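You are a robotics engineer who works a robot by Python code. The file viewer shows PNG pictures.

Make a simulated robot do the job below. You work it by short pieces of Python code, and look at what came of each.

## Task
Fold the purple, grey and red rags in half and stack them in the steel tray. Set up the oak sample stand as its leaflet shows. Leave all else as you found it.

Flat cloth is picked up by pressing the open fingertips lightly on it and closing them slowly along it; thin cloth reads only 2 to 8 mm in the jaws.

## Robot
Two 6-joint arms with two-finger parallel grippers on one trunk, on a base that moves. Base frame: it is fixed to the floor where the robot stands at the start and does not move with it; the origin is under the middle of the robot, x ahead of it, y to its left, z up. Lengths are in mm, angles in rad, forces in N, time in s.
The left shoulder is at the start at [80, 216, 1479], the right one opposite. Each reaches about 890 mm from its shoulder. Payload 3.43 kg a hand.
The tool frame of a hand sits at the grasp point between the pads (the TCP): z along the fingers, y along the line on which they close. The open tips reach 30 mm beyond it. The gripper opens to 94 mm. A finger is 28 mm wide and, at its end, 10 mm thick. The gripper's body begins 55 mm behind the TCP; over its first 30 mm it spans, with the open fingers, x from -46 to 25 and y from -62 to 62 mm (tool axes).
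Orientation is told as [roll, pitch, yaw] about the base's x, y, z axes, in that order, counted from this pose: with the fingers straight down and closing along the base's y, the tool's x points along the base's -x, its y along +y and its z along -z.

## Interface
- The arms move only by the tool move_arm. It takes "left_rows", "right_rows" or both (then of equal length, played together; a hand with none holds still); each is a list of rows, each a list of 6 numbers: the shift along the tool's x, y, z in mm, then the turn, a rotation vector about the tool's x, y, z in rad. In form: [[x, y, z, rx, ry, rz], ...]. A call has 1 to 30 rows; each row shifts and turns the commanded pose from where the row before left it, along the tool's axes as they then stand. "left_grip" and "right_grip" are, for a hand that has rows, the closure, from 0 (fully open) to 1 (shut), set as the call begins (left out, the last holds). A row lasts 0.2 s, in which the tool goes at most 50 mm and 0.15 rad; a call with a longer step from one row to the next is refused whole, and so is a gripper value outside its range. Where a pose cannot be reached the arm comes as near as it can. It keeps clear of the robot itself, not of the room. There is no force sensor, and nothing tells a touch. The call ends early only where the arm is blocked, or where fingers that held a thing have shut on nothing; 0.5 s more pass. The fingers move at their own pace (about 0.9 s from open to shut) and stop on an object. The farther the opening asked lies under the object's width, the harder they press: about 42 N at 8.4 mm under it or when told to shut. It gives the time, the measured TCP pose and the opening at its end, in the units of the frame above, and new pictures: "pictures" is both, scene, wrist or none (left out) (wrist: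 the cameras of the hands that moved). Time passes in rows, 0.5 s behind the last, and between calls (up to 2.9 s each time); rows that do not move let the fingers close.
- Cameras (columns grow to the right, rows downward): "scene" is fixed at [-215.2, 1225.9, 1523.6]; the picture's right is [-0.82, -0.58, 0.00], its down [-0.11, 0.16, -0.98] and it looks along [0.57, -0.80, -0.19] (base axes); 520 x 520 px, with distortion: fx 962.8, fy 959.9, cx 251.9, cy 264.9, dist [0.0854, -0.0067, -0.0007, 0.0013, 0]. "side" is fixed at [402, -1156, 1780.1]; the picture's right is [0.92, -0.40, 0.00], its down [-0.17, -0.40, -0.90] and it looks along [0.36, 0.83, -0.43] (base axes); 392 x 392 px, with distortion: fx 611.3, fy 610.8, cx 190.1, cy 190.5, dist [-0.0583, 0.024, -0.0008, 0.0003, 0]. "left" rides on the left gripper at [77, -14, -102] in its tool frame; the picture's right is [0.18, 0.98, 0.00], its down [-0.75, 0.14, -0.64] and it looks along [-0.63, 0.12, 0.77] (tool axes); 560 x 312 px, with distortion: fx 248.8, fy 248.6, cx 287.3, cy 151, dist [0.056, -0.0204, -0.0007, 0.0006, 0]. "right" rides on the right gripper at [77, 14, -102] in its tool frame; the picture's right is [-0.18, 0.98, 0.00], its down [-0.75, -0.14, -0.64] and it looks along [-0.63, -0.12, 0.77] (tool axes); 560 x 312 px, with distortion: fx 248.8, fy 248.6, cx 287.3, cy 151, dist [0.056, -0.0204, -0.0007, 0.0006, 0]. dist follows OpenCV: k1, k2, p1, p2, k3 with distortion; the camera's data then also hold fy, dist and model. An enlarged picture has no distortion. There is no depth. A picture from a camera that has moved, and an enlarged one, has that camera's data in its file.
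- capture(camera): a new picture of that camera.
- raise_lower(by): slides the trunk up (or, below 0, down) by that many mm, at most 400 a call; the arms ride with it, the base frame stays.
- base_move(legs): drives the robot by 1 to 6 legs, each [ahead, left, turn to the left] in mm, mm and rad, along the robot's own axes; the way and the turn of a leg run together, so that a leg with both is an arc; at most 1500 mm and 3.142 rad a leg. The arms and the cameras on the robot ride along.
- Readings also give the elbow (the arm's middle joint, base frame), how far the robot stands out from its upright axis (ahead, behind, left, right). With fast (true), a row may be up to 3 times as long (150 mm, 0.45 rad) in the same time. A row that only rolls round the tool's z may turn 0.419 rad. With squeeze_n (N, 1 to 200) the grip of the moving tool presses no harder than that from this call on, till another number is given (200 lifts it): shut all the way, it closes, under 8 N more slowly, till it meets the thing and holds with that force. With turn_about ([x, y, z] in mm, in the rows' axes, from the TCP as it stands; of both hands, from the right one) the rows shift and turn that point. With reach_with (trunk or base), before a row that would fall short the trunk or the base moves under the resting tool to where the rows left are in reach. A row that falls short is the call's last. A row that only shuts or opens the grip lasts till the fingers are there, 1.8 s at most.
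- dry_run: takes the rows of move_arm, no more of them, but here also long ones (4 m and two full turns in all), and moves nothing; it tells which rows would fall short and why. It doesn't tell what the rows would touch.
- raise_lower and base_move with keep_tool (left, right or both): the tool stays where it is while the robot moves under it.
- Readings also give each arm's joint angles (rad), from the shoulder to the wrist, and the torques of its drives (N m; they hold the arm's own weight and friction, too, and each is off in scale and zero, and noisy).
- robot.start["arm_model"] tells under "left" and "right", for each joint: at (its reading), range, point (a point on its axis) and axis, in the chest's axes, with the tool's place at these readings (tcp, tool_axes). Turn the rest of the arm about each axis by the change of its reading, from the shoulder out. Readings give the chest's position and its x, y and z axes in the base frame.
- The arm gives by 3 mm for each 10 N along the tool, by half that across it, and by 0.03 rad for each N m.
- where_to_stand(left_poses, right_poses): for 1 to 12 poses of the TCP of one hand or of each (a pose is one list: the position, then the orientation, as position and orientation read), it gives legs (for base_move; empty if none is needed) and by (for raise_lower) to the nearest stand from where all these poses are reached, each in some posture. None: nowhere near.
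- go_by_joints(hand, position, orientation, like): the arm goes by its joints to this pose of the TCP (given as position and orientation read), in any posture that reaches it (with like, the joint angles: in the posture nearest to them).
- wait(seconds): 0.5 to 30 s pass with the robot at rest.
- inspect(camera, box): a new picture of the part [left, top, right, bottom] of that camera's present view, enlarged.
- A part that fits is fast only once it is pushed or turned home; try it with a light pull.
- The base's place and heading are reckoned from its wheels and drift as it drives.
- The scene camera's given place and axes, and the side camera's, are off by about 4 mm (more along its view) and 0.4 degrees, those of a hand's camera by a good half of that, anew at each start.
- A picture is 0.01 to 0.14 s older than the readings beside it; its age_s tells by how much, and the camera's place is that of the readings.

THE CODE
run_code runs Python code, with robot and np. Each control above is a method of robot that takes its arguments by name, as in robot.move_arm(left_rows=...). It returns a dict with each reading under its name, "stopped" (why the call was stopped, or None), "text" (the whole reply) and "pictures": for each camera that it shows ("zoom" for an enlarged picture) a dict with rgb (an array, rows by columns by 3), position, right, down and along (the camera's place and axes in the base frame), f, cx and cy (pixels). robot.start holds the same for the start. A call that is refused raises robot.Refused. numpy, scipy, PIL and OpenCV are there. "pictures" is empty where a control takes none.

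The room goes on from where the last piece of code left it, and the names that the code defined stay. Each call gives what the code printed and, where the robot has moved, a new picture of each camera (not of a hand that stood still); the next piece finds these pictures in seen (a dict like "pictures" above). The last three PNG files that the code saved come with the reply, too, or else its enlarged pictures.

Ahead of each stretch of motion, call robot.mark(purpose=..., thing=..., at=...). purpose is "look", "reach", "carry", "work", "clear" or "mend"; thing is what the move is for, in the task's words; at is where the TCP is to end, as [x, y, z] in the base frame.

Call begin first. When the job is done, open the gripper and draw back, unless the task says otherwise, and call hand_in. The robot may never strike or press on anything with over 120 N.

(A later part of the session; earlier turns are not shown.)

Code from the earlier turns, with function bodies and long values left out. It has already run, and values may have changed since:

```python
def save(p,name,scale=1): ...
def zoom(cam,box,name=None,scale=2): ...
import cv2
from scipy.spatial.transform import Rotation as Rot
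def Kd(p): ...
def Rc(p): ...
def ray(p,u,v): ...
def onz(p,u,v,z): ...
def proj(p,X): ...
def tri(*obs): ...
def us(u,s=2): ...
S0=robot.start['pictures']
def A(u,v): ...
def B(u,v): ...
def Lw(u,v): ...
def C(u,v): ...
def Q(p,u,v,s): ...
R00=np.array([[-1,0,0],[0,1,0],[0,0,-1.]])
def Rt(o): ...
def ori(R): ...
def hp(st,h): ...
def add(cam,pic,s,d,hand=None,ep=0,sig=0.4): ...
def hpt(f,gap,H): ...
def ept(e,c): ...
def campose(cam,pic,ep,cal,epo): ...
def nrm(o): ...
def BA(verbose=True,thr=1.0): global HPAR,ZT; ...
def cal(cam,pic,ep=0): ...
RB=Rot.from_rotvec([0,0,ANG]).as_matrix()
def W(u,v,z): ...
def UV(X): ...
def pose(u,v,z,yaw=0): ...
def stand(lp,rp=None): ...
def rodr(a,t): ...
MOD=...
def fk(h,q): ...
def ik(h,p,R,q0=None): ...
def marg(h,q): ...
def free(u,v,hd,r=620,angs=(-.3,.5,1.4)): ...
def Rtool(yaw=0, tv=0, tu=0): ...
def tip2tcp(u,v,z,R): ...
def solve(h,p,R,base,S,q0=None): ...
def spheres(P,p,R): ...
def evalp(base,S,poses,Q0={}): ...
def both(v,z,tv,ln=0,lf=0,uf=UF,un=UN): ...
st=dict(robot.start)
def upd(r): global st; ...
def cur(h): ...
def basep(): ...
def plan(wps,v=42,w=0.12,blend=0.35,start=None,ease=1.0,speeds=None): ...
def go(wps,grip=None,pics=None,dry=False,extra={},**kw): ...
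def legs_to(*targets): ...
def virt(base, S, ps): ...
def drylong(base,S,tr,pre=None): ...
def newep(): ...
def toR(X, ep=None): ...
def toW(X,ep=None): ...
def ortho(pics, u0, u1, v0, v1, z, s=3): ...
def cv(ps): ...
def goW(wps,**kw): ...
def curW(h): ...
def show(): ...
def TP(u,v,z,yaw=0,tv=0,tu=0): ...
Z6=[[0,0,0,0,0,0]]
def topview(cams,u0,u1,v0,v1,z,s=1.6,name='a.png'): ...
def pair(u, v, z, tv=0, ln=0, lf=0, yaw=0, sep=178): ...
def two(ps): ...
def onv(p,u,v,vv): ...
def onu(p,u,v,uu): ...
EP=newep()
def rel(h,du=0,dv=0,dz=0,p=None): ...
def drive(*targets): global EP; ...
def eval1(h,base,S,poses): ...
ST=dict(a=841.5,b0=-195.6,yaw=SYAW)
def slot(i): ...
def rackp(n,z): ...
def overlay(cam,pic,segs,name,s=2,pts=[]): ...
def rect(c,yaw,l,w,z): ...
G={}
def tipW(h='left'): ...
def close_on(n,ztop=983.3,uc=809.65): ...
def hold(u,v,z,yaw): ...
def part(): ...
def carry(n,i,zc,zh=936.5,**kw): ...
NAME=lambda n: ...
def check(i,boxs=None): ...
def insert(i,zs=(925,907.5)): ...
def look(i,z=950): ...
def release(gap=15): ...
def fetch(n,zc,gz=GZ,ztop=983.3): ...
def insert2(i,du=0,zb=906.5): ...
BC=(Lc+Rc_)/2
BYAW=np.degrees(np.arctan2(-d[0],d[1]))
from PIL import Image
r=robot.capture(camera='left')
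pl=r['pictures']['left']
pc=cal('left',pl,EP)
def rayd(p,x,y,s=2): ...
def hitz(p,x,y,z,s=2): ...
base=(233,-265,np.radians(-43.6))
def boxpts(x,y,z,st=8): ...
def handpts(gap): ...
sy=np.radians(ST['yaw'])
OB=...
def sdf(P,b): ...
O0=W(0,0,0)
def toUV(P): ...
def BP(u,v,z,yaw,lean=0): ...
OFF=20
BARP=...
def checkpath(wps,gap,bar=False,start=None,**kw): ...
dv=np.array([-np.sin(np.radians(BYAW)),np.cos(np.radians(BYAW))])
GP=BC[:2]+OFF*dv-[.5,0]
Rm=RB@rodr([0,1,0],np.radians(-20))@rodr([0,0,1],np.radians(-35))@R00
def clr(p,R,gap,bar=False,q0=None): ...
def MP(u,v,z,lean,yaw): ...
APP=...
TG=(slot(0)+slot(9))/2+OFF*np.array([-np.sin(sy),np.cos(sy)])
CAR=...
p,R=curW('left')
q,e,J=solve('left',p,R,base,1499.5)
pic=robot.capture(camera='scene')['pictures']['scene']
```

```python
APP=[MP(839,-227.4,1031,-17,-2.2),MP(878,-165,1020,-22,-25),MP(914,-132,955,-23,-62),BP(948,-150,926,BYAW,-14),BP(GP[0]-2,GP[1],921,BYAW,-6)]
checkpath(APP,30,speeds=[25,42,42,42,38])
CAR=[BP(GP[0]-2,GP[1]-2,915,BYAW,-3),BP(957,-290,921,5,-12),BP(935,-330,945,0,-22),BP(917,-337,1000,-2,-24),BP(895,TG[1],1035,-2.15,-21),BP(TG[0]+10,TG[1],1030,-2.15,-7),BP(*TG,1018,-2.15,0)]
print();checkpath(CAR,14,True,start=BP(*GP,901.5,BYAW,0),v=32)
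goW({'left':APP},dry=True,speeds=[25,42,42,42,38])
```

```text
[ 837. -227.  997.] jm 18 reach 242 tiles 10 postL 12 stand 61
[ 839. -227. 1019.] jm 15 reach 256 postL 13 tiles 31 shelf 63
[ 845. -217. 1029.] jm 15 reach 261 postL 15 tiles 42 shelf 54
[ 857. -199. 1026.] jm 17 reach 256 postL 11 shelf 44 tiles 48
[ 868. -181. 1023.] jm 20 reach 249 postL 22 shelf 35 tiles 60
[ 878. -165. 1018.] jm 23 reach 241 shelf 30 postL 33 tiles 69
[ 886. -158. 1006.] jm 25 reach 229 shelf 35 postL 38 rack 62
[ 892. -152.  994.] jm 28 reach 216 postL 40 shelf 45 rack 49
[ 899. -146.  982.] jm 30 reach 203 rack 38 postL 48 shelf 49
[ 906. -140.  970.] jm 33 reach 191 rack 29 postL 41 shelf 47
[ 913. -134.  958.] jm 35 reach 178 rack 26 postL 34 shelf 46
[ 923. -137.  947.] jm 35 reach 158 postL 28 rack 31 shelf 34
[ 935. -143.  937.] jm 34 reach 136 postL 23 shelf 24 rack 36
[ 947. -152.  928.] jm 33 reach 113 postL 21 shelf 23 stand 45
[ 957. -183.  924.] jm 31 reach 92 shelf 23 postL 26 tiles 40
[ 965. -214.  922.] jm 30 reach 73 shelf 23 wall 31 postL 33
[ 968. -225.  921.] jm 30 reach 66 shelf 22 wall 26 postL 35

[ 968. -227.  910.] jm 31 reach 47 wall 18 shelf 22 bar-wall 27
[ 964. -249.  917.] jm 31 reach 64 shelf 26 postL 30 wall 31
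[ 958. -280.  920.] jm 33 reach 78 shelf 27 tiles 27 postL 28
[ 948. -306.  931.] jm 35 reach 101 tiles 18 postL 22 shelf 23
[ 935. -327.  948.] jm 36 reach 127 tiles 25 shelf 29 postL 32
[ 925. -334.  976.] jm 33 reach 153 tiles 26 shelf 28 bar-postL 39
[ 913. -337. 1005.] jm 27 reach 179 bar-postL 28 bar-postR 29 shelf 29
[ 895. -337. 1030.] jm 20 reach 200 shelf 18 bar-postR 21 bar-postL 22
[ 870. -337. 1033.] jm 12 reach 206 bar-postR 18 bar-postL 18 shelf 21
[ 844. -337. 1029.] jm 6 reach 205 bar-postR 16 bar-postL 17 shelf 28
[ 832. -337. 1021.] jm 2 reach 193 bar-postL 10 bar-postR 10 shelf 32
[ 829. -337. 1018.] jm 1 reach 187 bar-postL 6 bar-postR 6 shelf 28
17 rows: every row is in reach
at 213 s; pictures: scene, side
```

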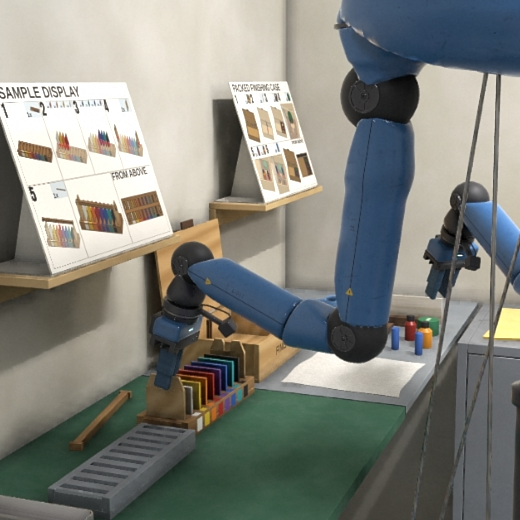

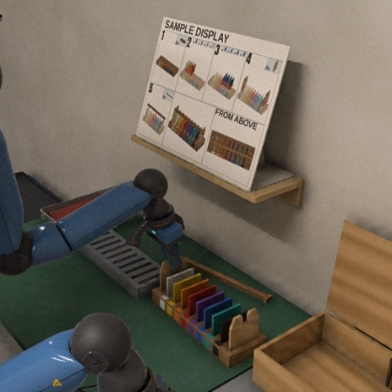

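```python
release(15)
robot.mark(purpose='reach',thing='oak bar of the sample stand',at=[float(x) for x in toR(BP(*GP,901.5,BYAW,0)[0])])
r=goW({'left':APP},speeds=[25,42,42,42,38],grip={'left':30},pics='both')
show()
def barsegs(c,yaw,z):
    return rect(c,yaw,14.3,271.2,z)
pl=r['pictures']['left']
Image.fromarray(pl['rgb']).resize((1120,624)).save('a.png')
```

```text
left tip [ 967.4 -226.3  921.2] rot [  6.    0.2 -78.4] gap 30.0 tq [0.34, 15.37, -0.49, 9.57, -0.03, 0.13, -0.1]
right tip [ 456.3 -756.2 1073.2] rot [  0.  -25.  -43.8] gap 22.3 tq [-0.38, 9.09, 1.02, 6.47, 0.05, 0.44, -0.07]
base [ 240.5 -264. ] -44.15 S 1499.5 t 217.7 stopped None
at 218 s; pictures: scene, left, side, a.png
```

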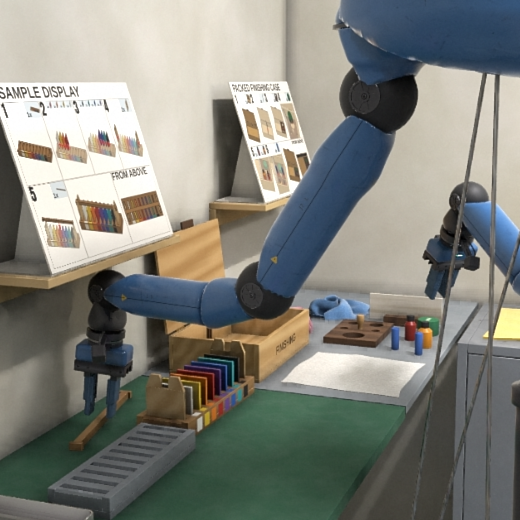

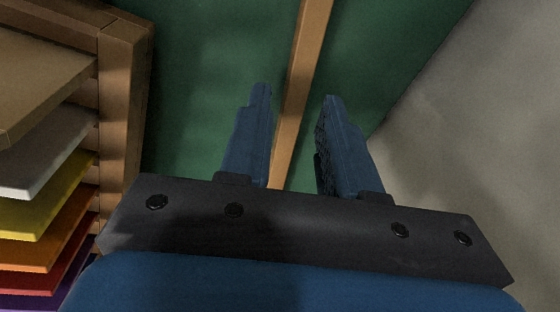

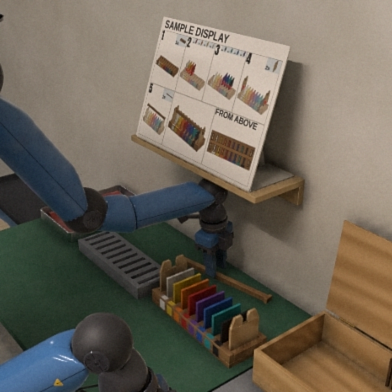

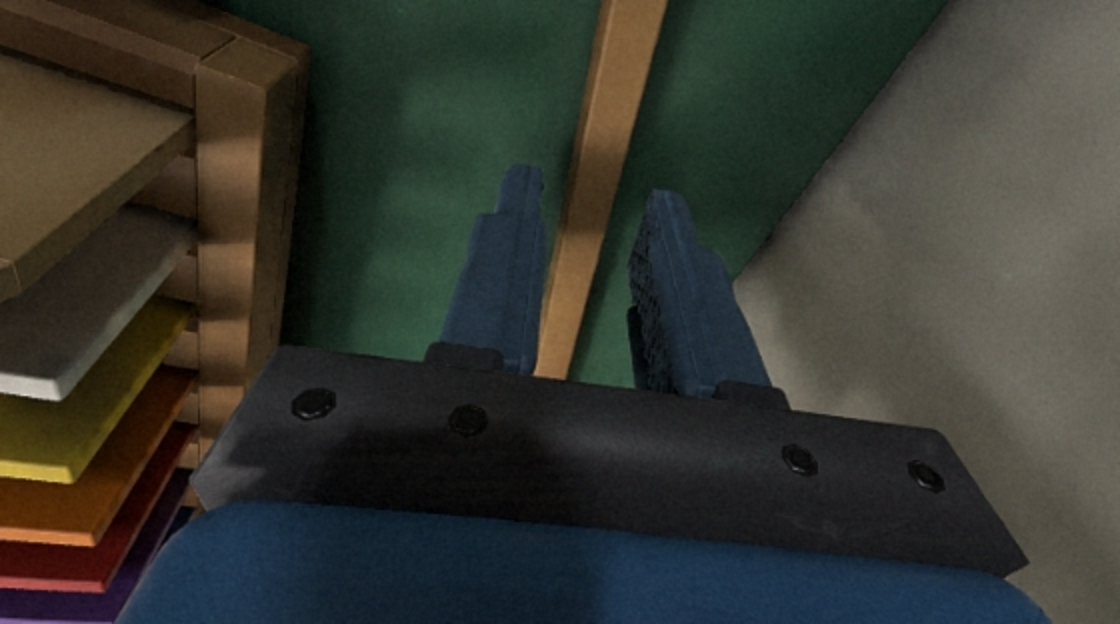

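```python
pc=cal('left',pl,EP)
for q in [(612,3),(594,100),(576,190),(550,330)]: print('near top edge',hitz(pc,*q,913))
for q in [(667,3),(640,100),(613,195),(580,330),(566,378)]: print('far top edge',hitz(pc,*q,913))
def barmodel(c,yaw,zt):
    d=np.array([-np.sin(np.radians(yaw)),np.cos(np.radians(yaw))])
    S=rect(c,yaw,14.2,271.2,zt)
    for s in(1,-1): S+=rect(np.array(c)+s*d*139.8,yaw,24,8.4,zt)+rect(np.array(c)+s*d*139.8,yaw,24,8.4,zt-14)
    return S
overlay('left',pl,rect(BC[:2]+dv*0,BYAW,14.2,160,912.8),'a.png',2)
z1=zoom('scene',[55,365,155,465]);overlay('scene',z1,barmodel(BC[:2],BYAW,912.8),'b.png',2)
z2=zoom('side',[170,225,280,335]);overlay('side',z2,barmodel(BC[:2],BYAW,912.8),'c.png',2.5)
```

```text
near top edge [ 952.  -173.4  913. ]
near top edge [ 957.  -195.4  913. ]
near top edge [ 962.5 -221.7  913. ]
near top edge [ 975.4 -279.7  913. ]
far top edge [ 964.6 -168.6  913. ]
far top edge [ 968.8 -191.   913. ]
far top edge [ 974.  -219.5  913. ]
far top edge [ 986.6 -276.4  913. ]
far top edge [ 991.6 -304.   913. ]
at 218 s; pictures: a.png, b.png, c.png
```

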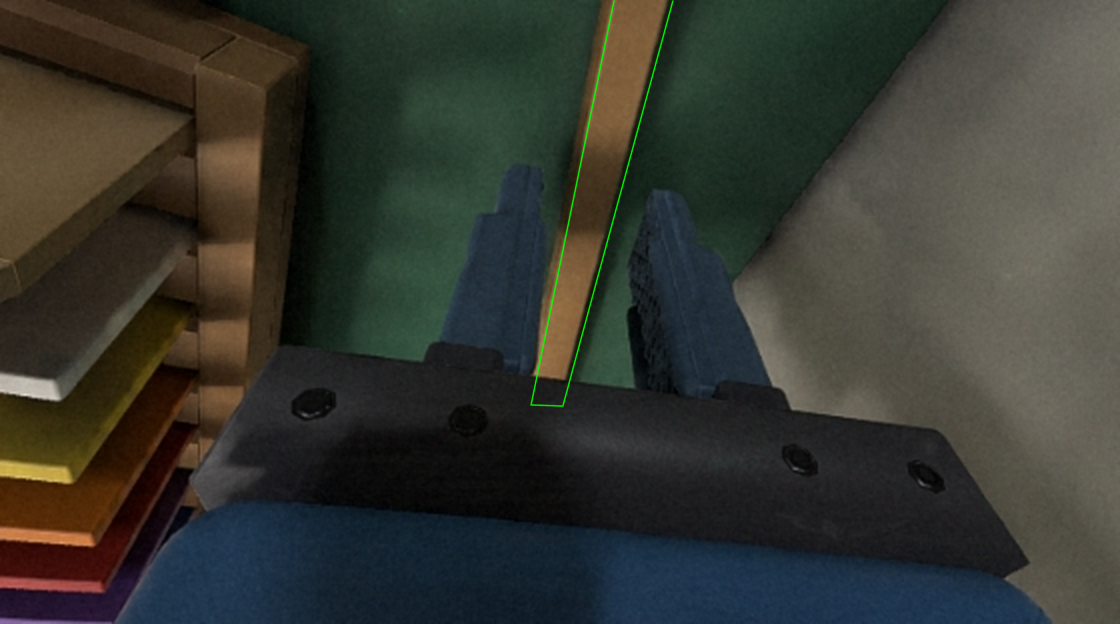

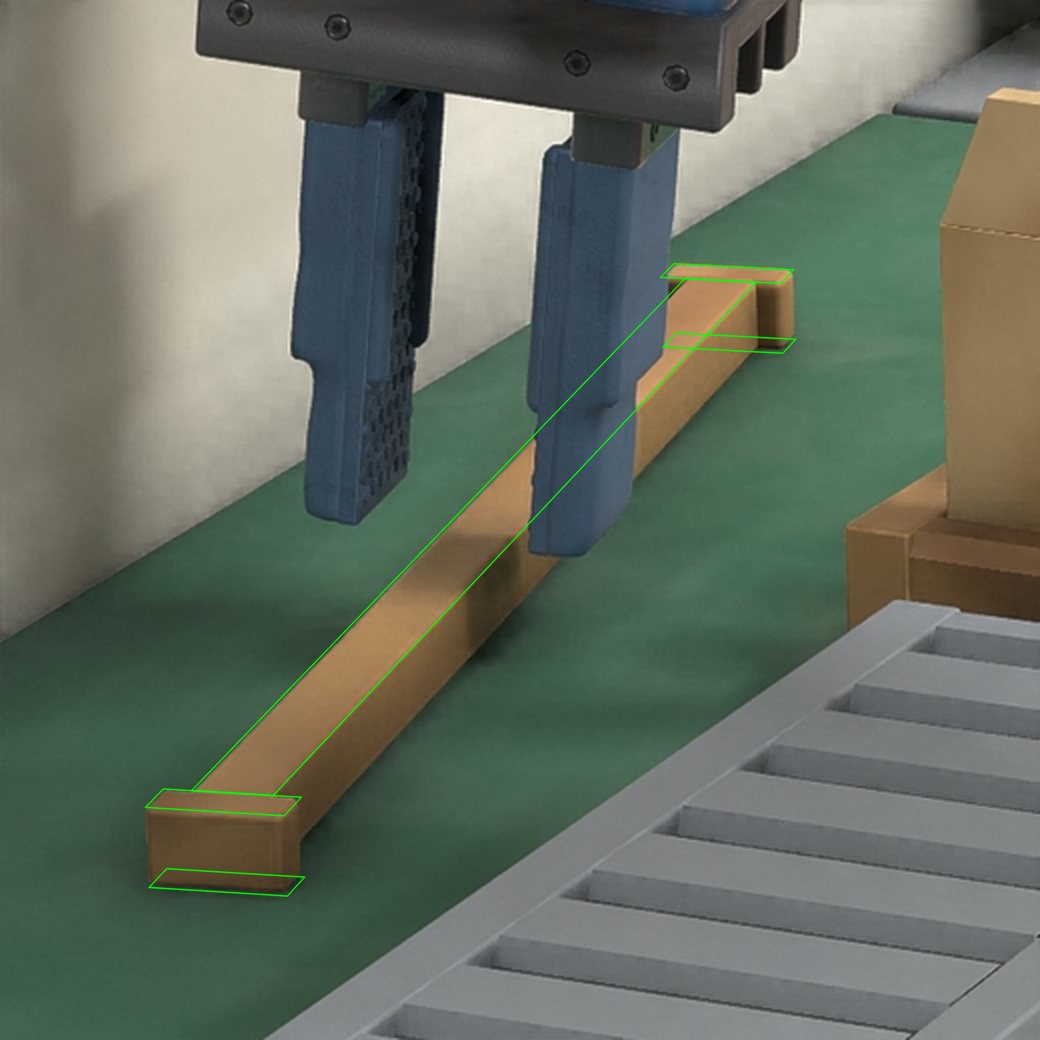

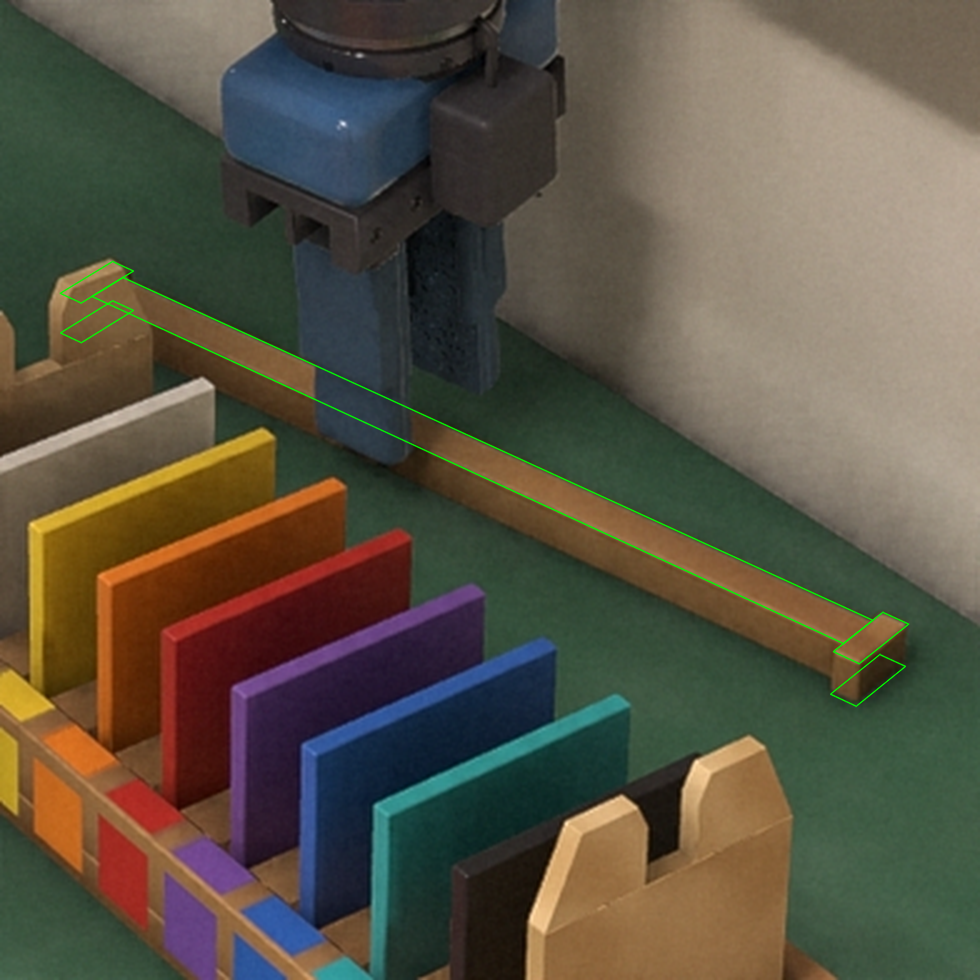

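```python
r=goW({'left':[BP(GP[0]-.3,GP[1],901.8,BYAW,0)]},v=12)
print(tipW()[0])
r=upd(robot.move_arm(left_rows=Z6,left_grip=1,pictures='wrist'));show()
p,R=curW('left');G['n']='bar';Ro=RB@rodr([0,0,1],np.radians(BYAW))
t=R.T@(W(BC[0],BC[1],899)-p);print(t);t[1]=0
Rg=R.T@Ro;print(np.degrees(Rot.from_matrix(Rg).as_euler('xyz')))
z1=zoom('scene',[55,365,155,465]);overlay('scene',z1,barmodel(BC[:2],BYAW,912.8),'b.png',1.6)
z2=zoom('side',[170,225,280,335]);overlay('side',z2,barmodel(BC[:2],BYAW,912.8),'c.png',2.2)
```

```text
[ 969.  -224.9  901.5]
left tip [ 969.  -225.1  901.7] rot [  0.   -0.3 -78.4] gap 12.7 tq [-0.29, 17.46, -0.61, 9.01, -0.08, -0.02, -0.07]
right tip [ 456.2 -756.4 1073.1] rot [  0.  -24.9 -43.8] gap 22.3 tq [-0.25, 9.17, 0.89, 6.51, 0.05, 0.47, -0.03]
base [ 240.6 -263.9] -44.15 S 1499.5 t 219.4 stopped None
[-20.5   1.   32.8]
[-179.7   -0.    90.1]
at 219 s; pictures: scene, left, side, b.png, c.png
```

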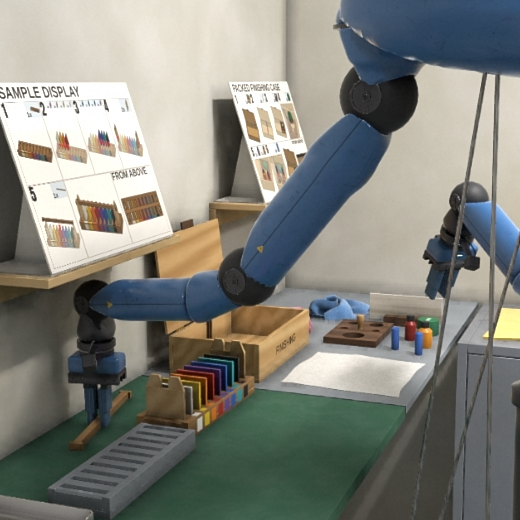

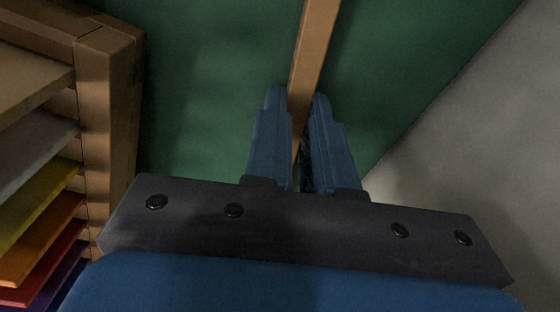

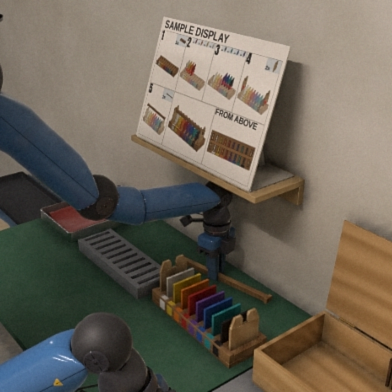

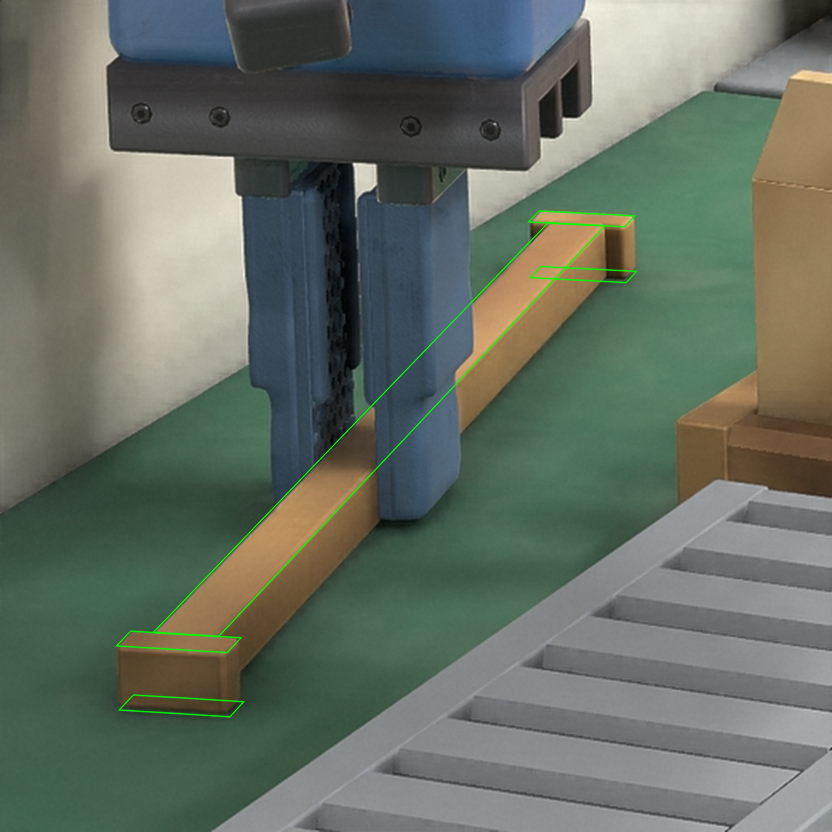

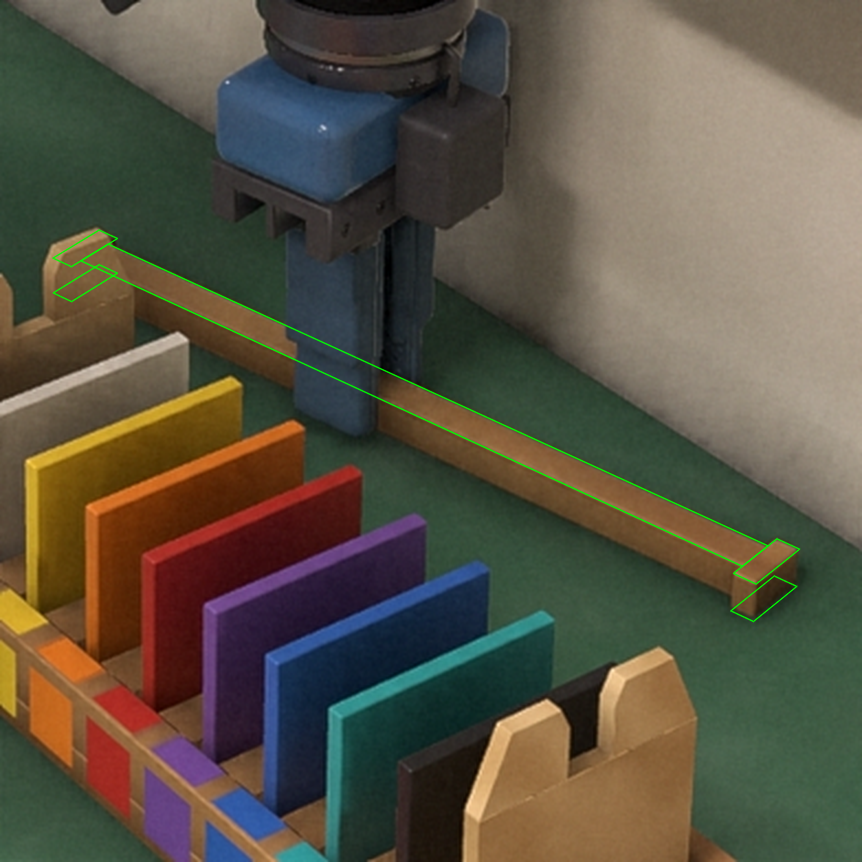

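```python
G['t']=t;G['R']=Rg;print(part())
MID=(slot(0)+slot(9))/2
CAR[-1]=hold(*MID,1014.5,-2.15)
d=goW({'left':CAR},dry=True,speeds=[22,32,32,32,32,32,22])
if 'every row' in d['text']:
    robot.mark(purpose='carry',thing='oak bar of the sample stand',at=[float(x) for x in toR(hold(*MID,985,-2.15)[0])])
    r=goW({'left':CAR},speeds=[22,32,32,32,32,32,22],pics='both');show();print(part())
    def heldsegs():
        c,e=part();return barmodel(c[:2],e[2],c[2]+13.8)
    z1=zoom('scene',[140,320,260,440]);overlay('scene',z1,heldsegs(),'b.png',2)
    z2=zoom('side',[150,230,280,360]);overlay('side',z2,heldsegs(),'c.png',2.6)
```

```text
(array([ 973.1, -245.2,  899. ]), array([ 0. ,  0. , 11.5]))
12 rows: every row is in reach
left tip [ 829.7 -337.1 1017.3] rot [  0.   -0.1 -92.5] gap 12.7 tq [-0.04, 12.21, -0.56, 9.06, 0.02, -0.07, -0.08]
right tip [ 456.4 -756.5 1073.1] rot [  0.  -24.9 -43.8] gap 22.3 tq [-0.11, 8.92, 0.79, 6.28, 0.02, 0.51, -0.06]
base [ 240.6 -263.9] -44.15 S 1499.5 t 222.1 stopped None
(array([ 828.8, -357.6, 1014.5]), array([ 0.2,  0. , -2.5]))
at 222 s; pictures: scene, left, side, b.png, c.png
```

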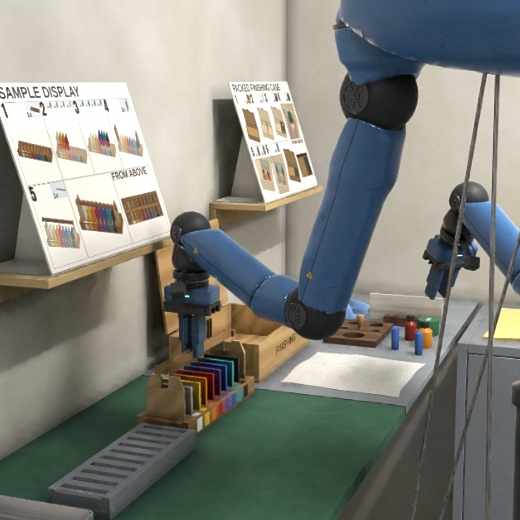

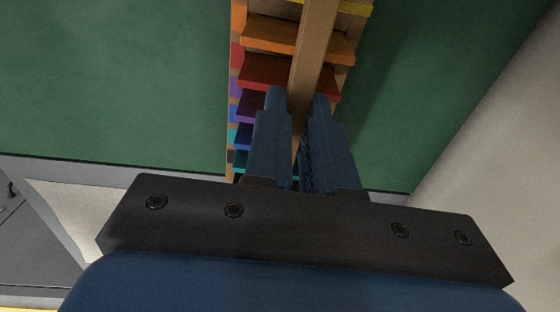

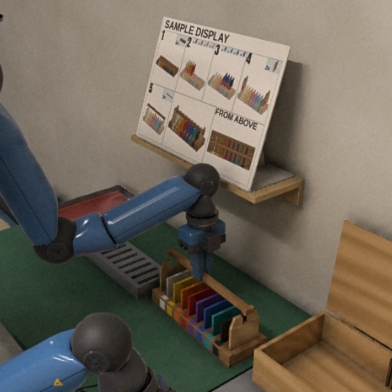

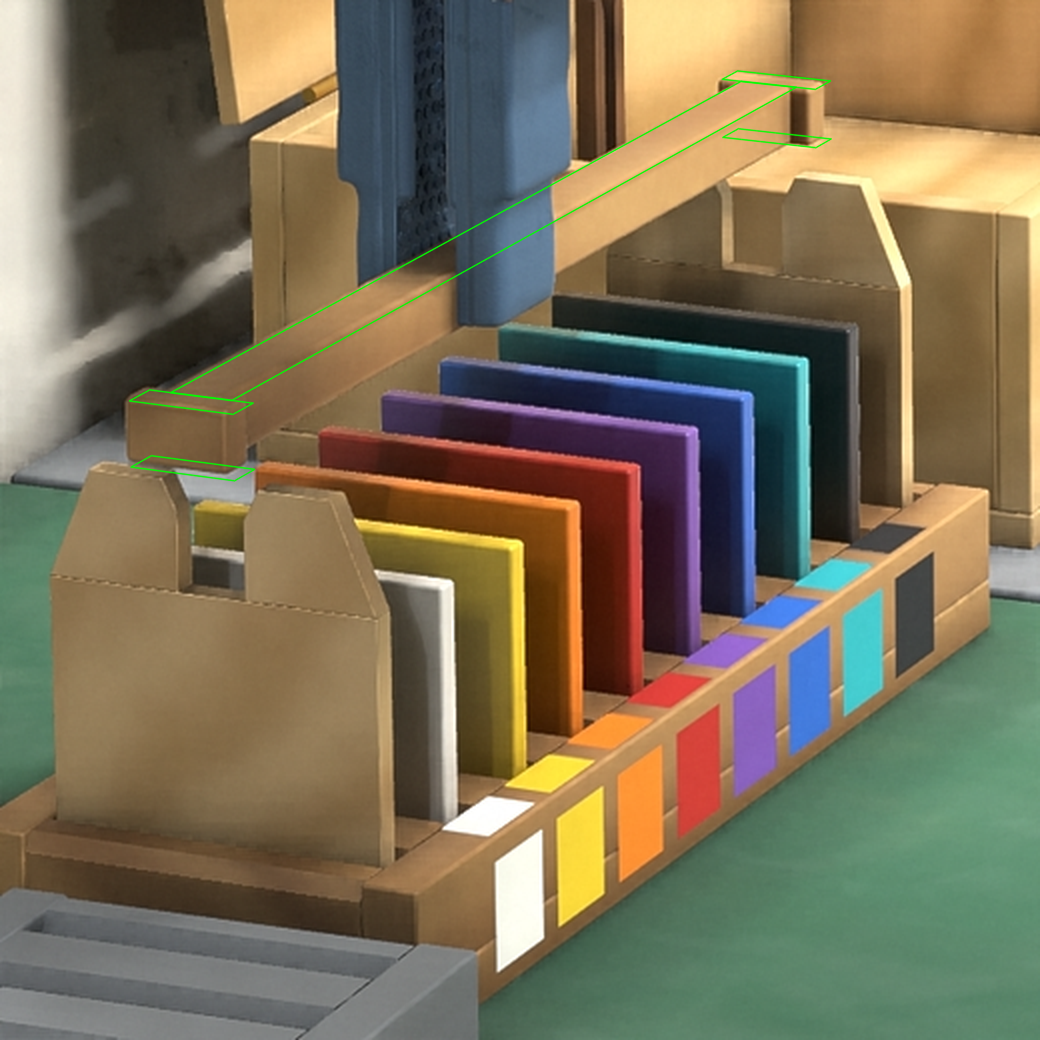

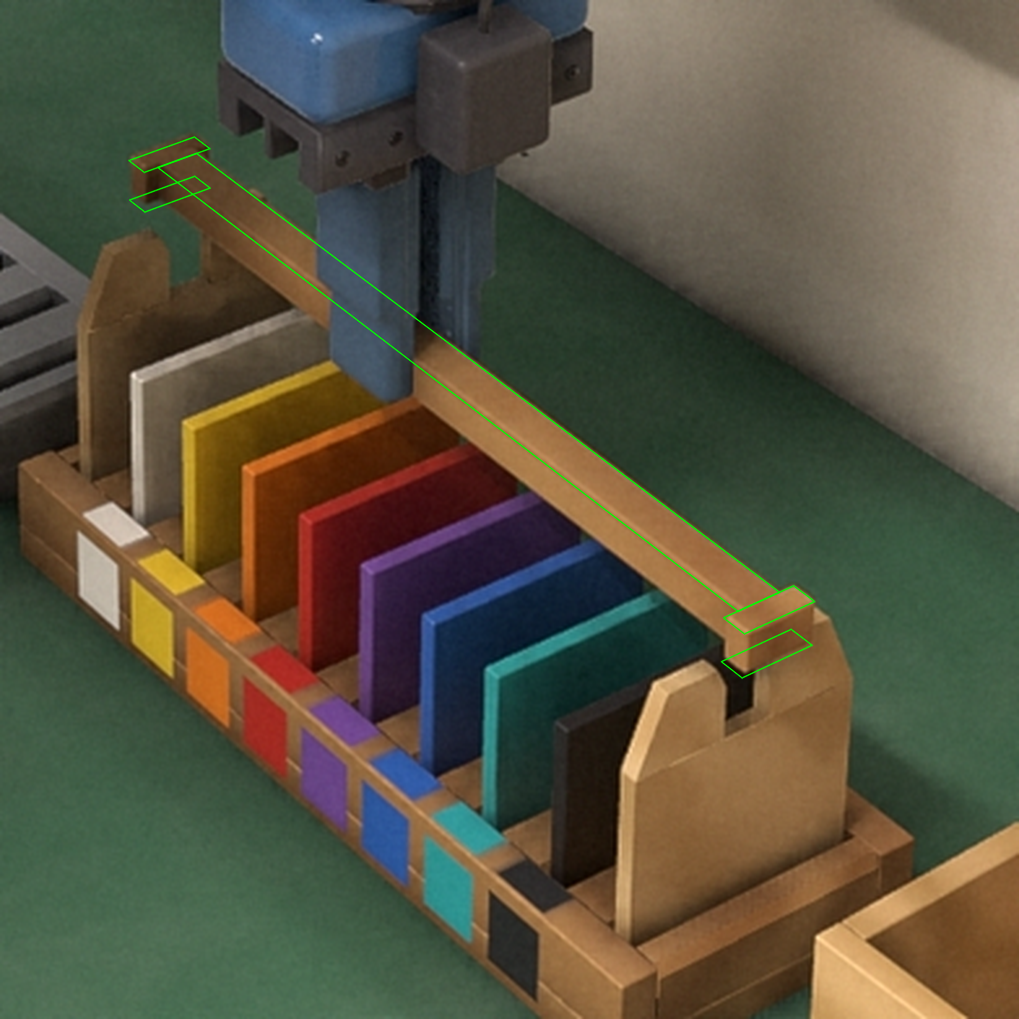

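```python
def postsegs(i,dv_=0):
    c=slot(i);Rz=rodr([0,0,1],sy);S=[]
    prof=[(-27,1009),(-11,1009),(-7.6,1002),(-7.6,985),(7.6,985),(7.6,1002),(11,1009),(27,1009)]
    s=3 if True else 0
    for s in(3,-3):
        P=[RB@(np.r_[c,0]+Rz@np.array([a,s+dv_,z])) for a,z in prof];S+=list(zip(P[:-1],P[1:]))
    return S
ZZ={}
for cam,h in(('scene',20),('side',15)):
    for i in(0,9):
        q=proj(cal(cam,S0[cam]),W(*slot(i),1008))[0];ZZ[cam,i]=zoom(cam,[int(q[0]-h),int(q[1]-h),int(q[0]+h),int(q[1]+h)])
def sheet(cam,name):
    s=700/ZZ[cam,0]['rgb'].shape[0];ims=[]
    for i in(0,9):
        overlay(cam,ZZ[cam,i],postsegs(i)+heldsegs(),'tmp.png',s);ims.append(np.array(Image.open('tmp.png')))
    raw=[np.array(Image.fromarray(ZZ[cam,i]['rgb']).resize(ims[0].shape[1::-1],Image.LANCZOS)) for i in(0,9)]
    Image.fromarray(np.vstack([np.hstack(raw),np.hstack(ims)])).save(name)
import os
sheet('scene','b.png');sheet('side','c.png');os.remove('tmp.png')
```

```text
at 222 s; pictures: b.png, c.png
```

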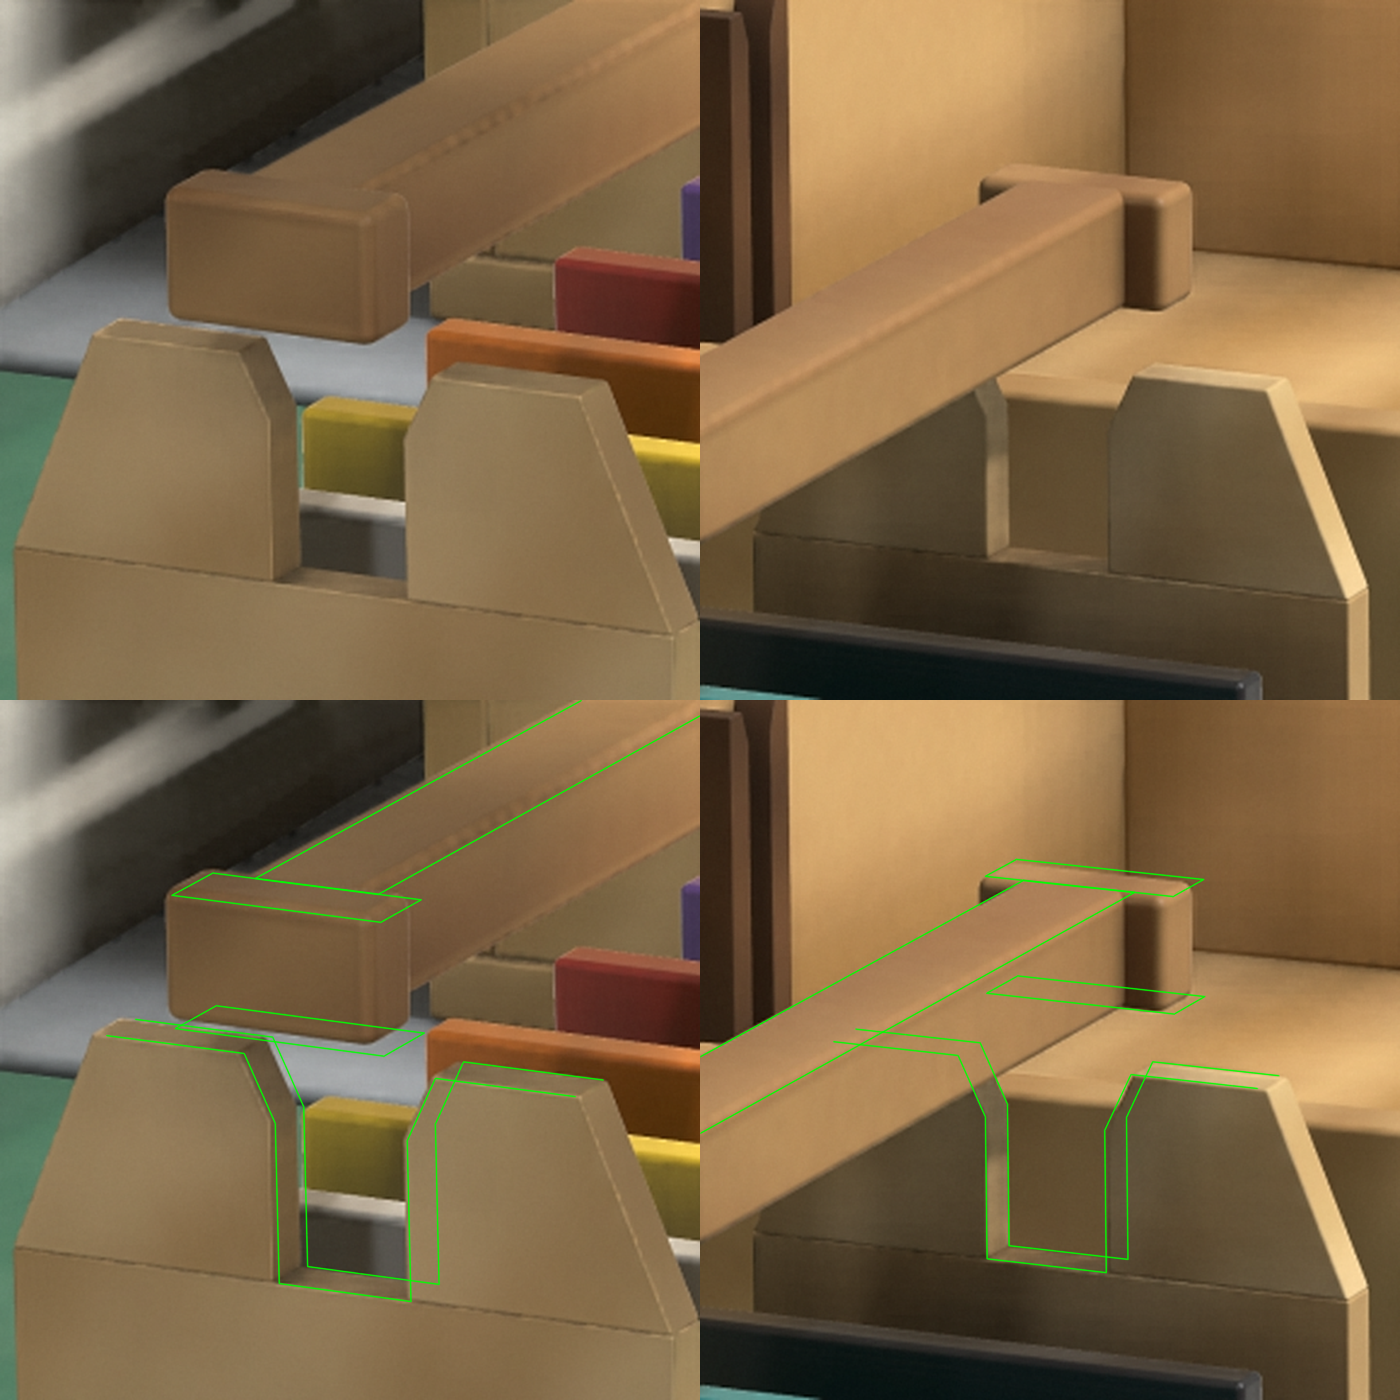

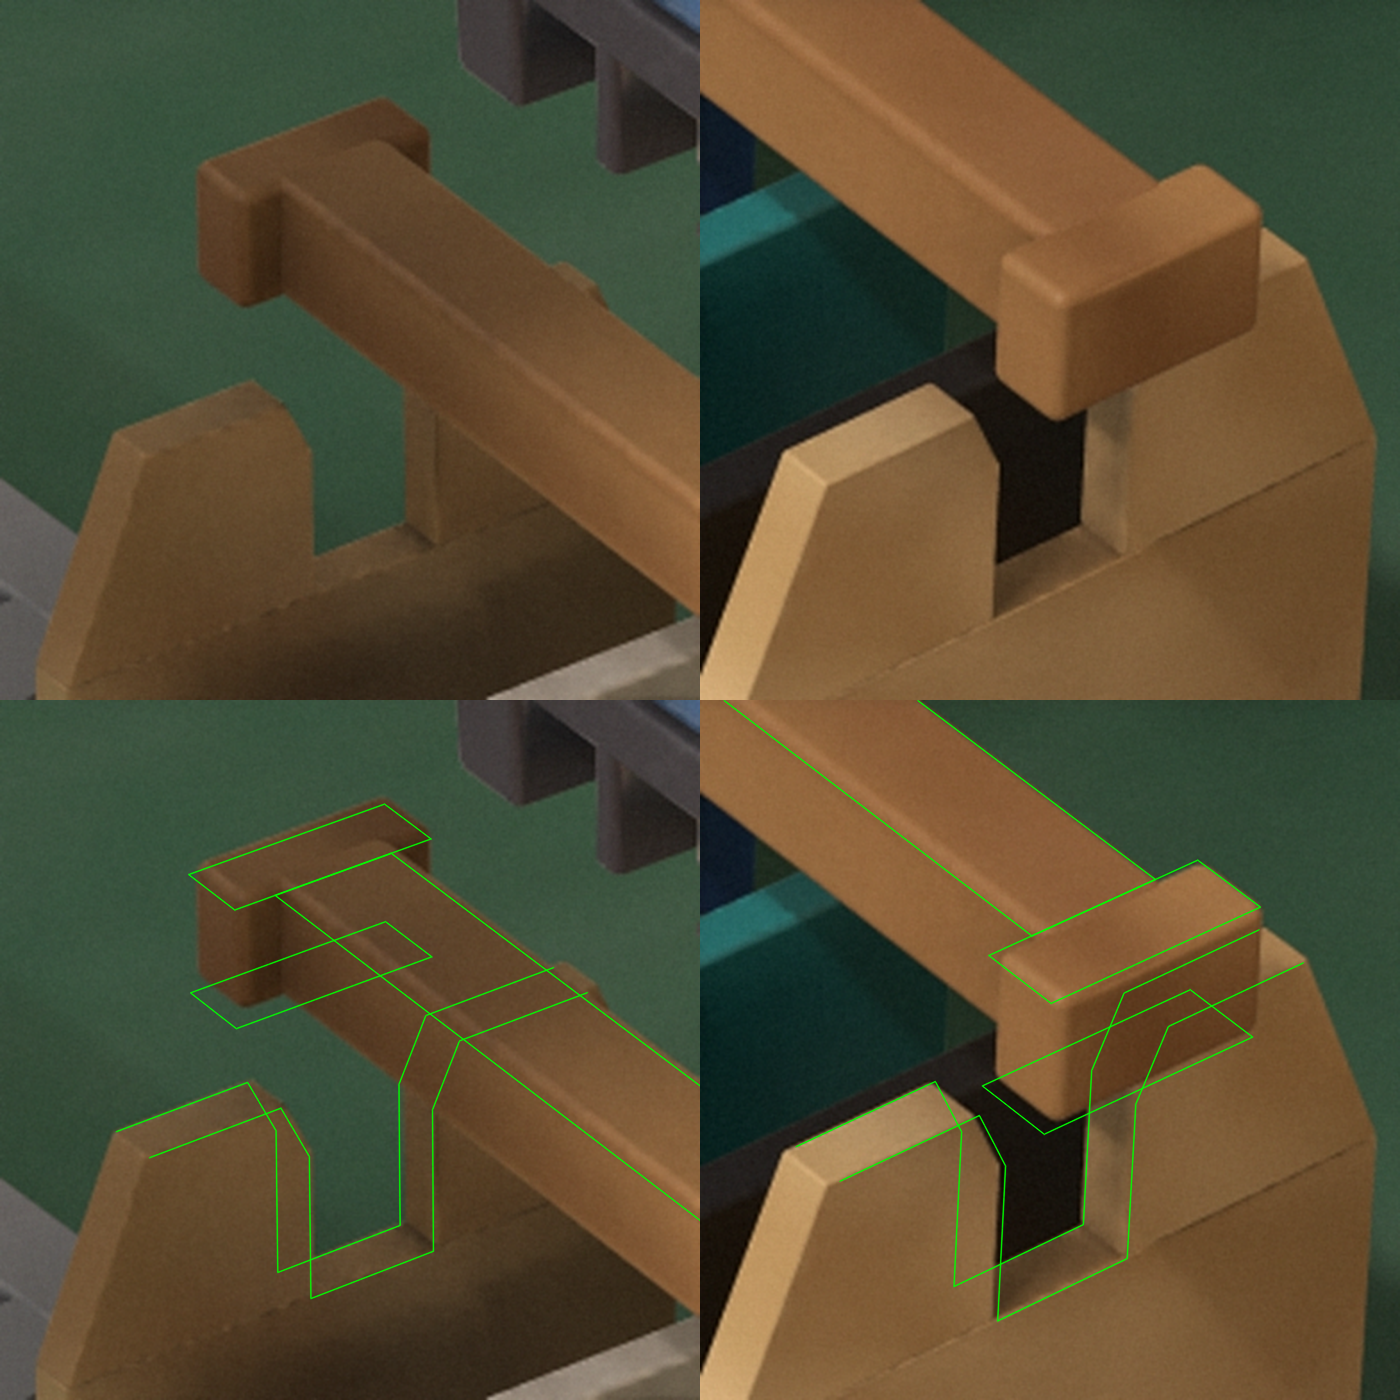

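```python
tq0=np.array(st['left']['torques']) if isinstance(st,dict) and 'left' in st and 'torques' in st['left'] else None
r=goW({'left':[hold(827.9,-357.7,1008,-2.3),hold(827.9,-357.7,992,-2.3),hold(827.9,-357.7,984.3,-2.3)]},speeds=[6,8,5],blend=0.2,pics='wrist');show();print(part())
for cam,h in(('scene',20),('side',15)):
    for i in(0,9):
        q=proj(cal(cam,S0[cam]),W(*slot(i),998))[0];ZZ[cam,i]=zoom(cam,[int(q[0]-h),int(q[1]-h),int(q[0]+h),int(q[1]+h)])
def sheet2(name):
    ims=[[np.array(Image.fromarray(ZZ[cam,i]['rgb']).resize((620,620),Image.LANCZOS)) for i in(0,9)] for cam in('scene','side')]
    Image.fromarray(np.vstack([np.hstack(x) for x in ims])).save(name)
sheet2('b.png')
```

```text
left tip [ 828.6 -337.8  987.6] rot [  0.   -0.3 -92.1] gap 12.7 tq [-0.87, 10.5, -0.58, 7.69, -0.36, -0.07, 0.01]
right tip [ 456.2 -756.4 1073.2] rot [  0.1 -25.  -43.8] gap 22.3 tq [-0.12, 8.68, 1.13, 6.1, 0.05, 0.54, -0.05]
base [ 240.6 -263.9] -44.15 S 1499.5 t 223.5 stopped None
(array([ 827.9, -358.3,  984.9]), array([ 0. ,  0. , -2.1]))
at 224 s; pictures: scene, left, side, b.png
```

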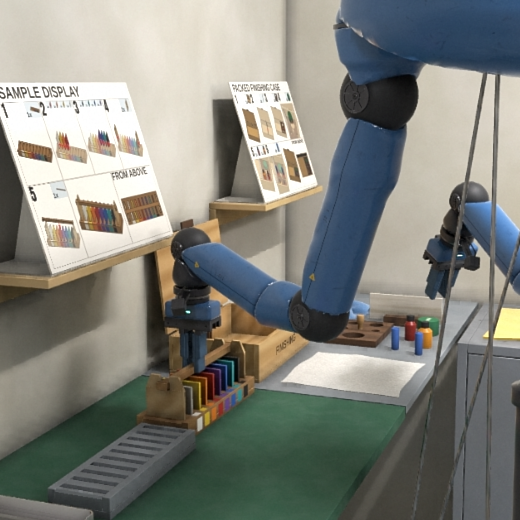

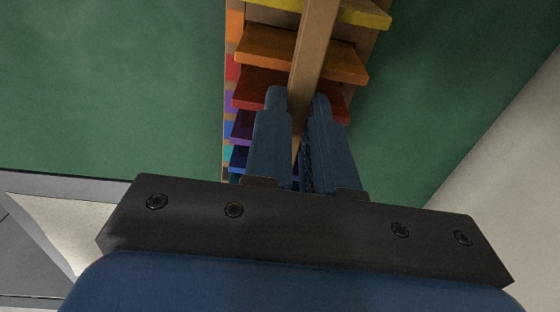

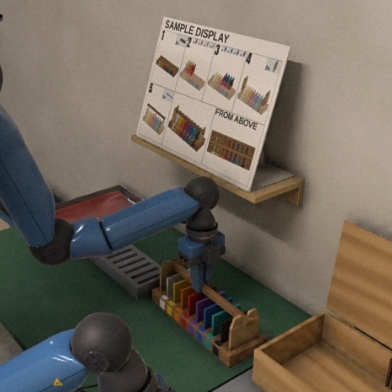

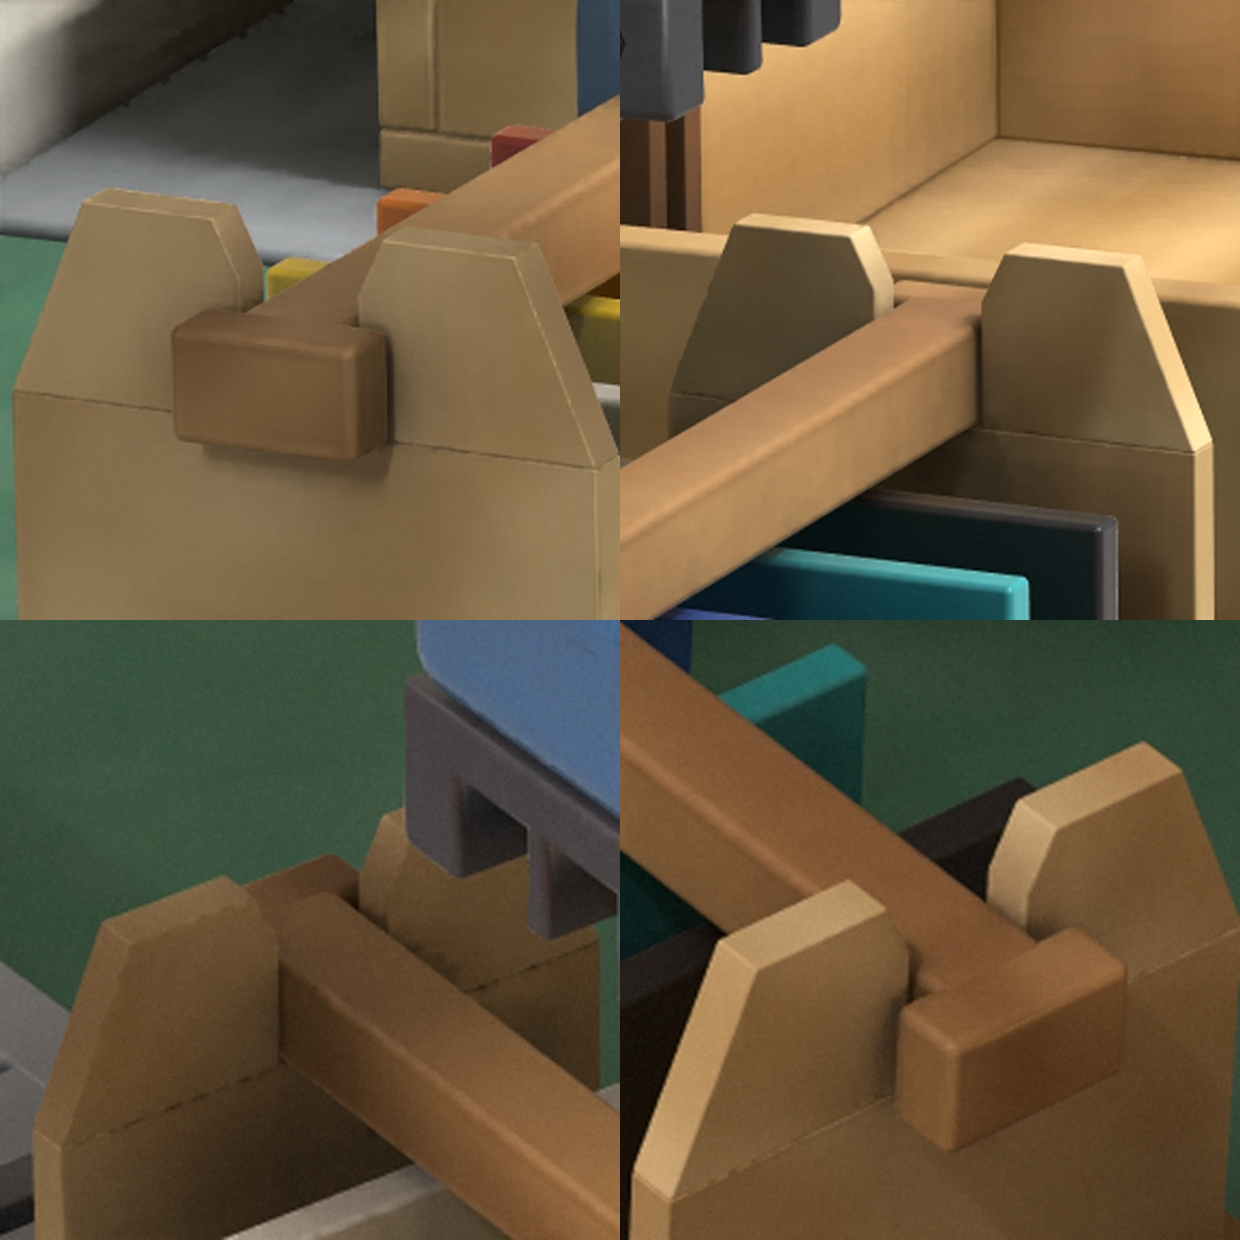

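```python
robot.mark(purpose='work',thing='oak bar of the sample stand',at=[float(x) for x in toR(hold(827.9,-357.9,982.5,-2.15)[0])])
r=upd(robot.move_arm(left_rows=[[0,0,1.2,0,0,0],[0,0,1.2,0,0,0]]));show();print(part())
RET=[BP(828,-337.8,1022,-2.15,-3),BP(790,-335,1050,-2.15,-14),BP(660,-320,1075,-2.15,-27)]
checkpath(RET,60,speeds=[22,35,45])
for cam,h in(('scene',20),('side',15)):
    for i in(0,9):
        q=proj(cal(cam,S0[cam]),W(*slot(i),998))[0];ZZ[cam,i]=zoom(cam,[int(q[0]-h),int(q[1]-h),int(q[0]+h),int(q[1]+h)])
sheet2('b.png')
goW({'left':RET},dry=True,speeds=[22,35,45])
```

```text
left tip [ 828.6 -337.6  987.5] rot [  0.   -0.3 -92.1] gap 12.7 tq [0.26, 8.15, -0.41, 6.85, -0.16, -0.12, -0.06]
right tip [ 455.4 -756.3 1073.3] rot [  0.1 -25.  -43.8] gap 22.3 tq [-0.17, 8.66, 0.72, 6.15, 0.04, 0.52, -0.09]
base [ 240.6 -263.9] -44.15 S 1499.6 t 224.2 stopped None
(array([ 827.8, -358.1,  984.8]), array([ 0. ,  0. , -2.1]))
[ 828. -338.  994.] jm 5 reach 177 tiles 10 shelf 30 stand 60
[ 828. -338. 1012.] jm 3 reach 193 tiles 27 shelf 37 stand 78
[ 815. -337. 1032.] jm 3 reach 227 tiles 45 shelf 52 stand 94
[ 789. -335. 1048.] jm 5 reach 274 tiles 66 shelf 92 postL 102
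[ 750. -330. 1058.] jm 7 reach 318 tiles 84 postL 107 stand 129
[ 708. -325. 1066.] jm 9 reach 357 tiles 108 postL 121 stand 151
[ 672. -321. 1073.] jm 5 reach 385 tiles 135 postL 142 stand 172
[ 660. -320. 1075.] jm 4 reach 393 tiles 146 postL 151 stand 181
8 rows: every row is in reach
at 224 s; pictures: scene, side, b.png
```

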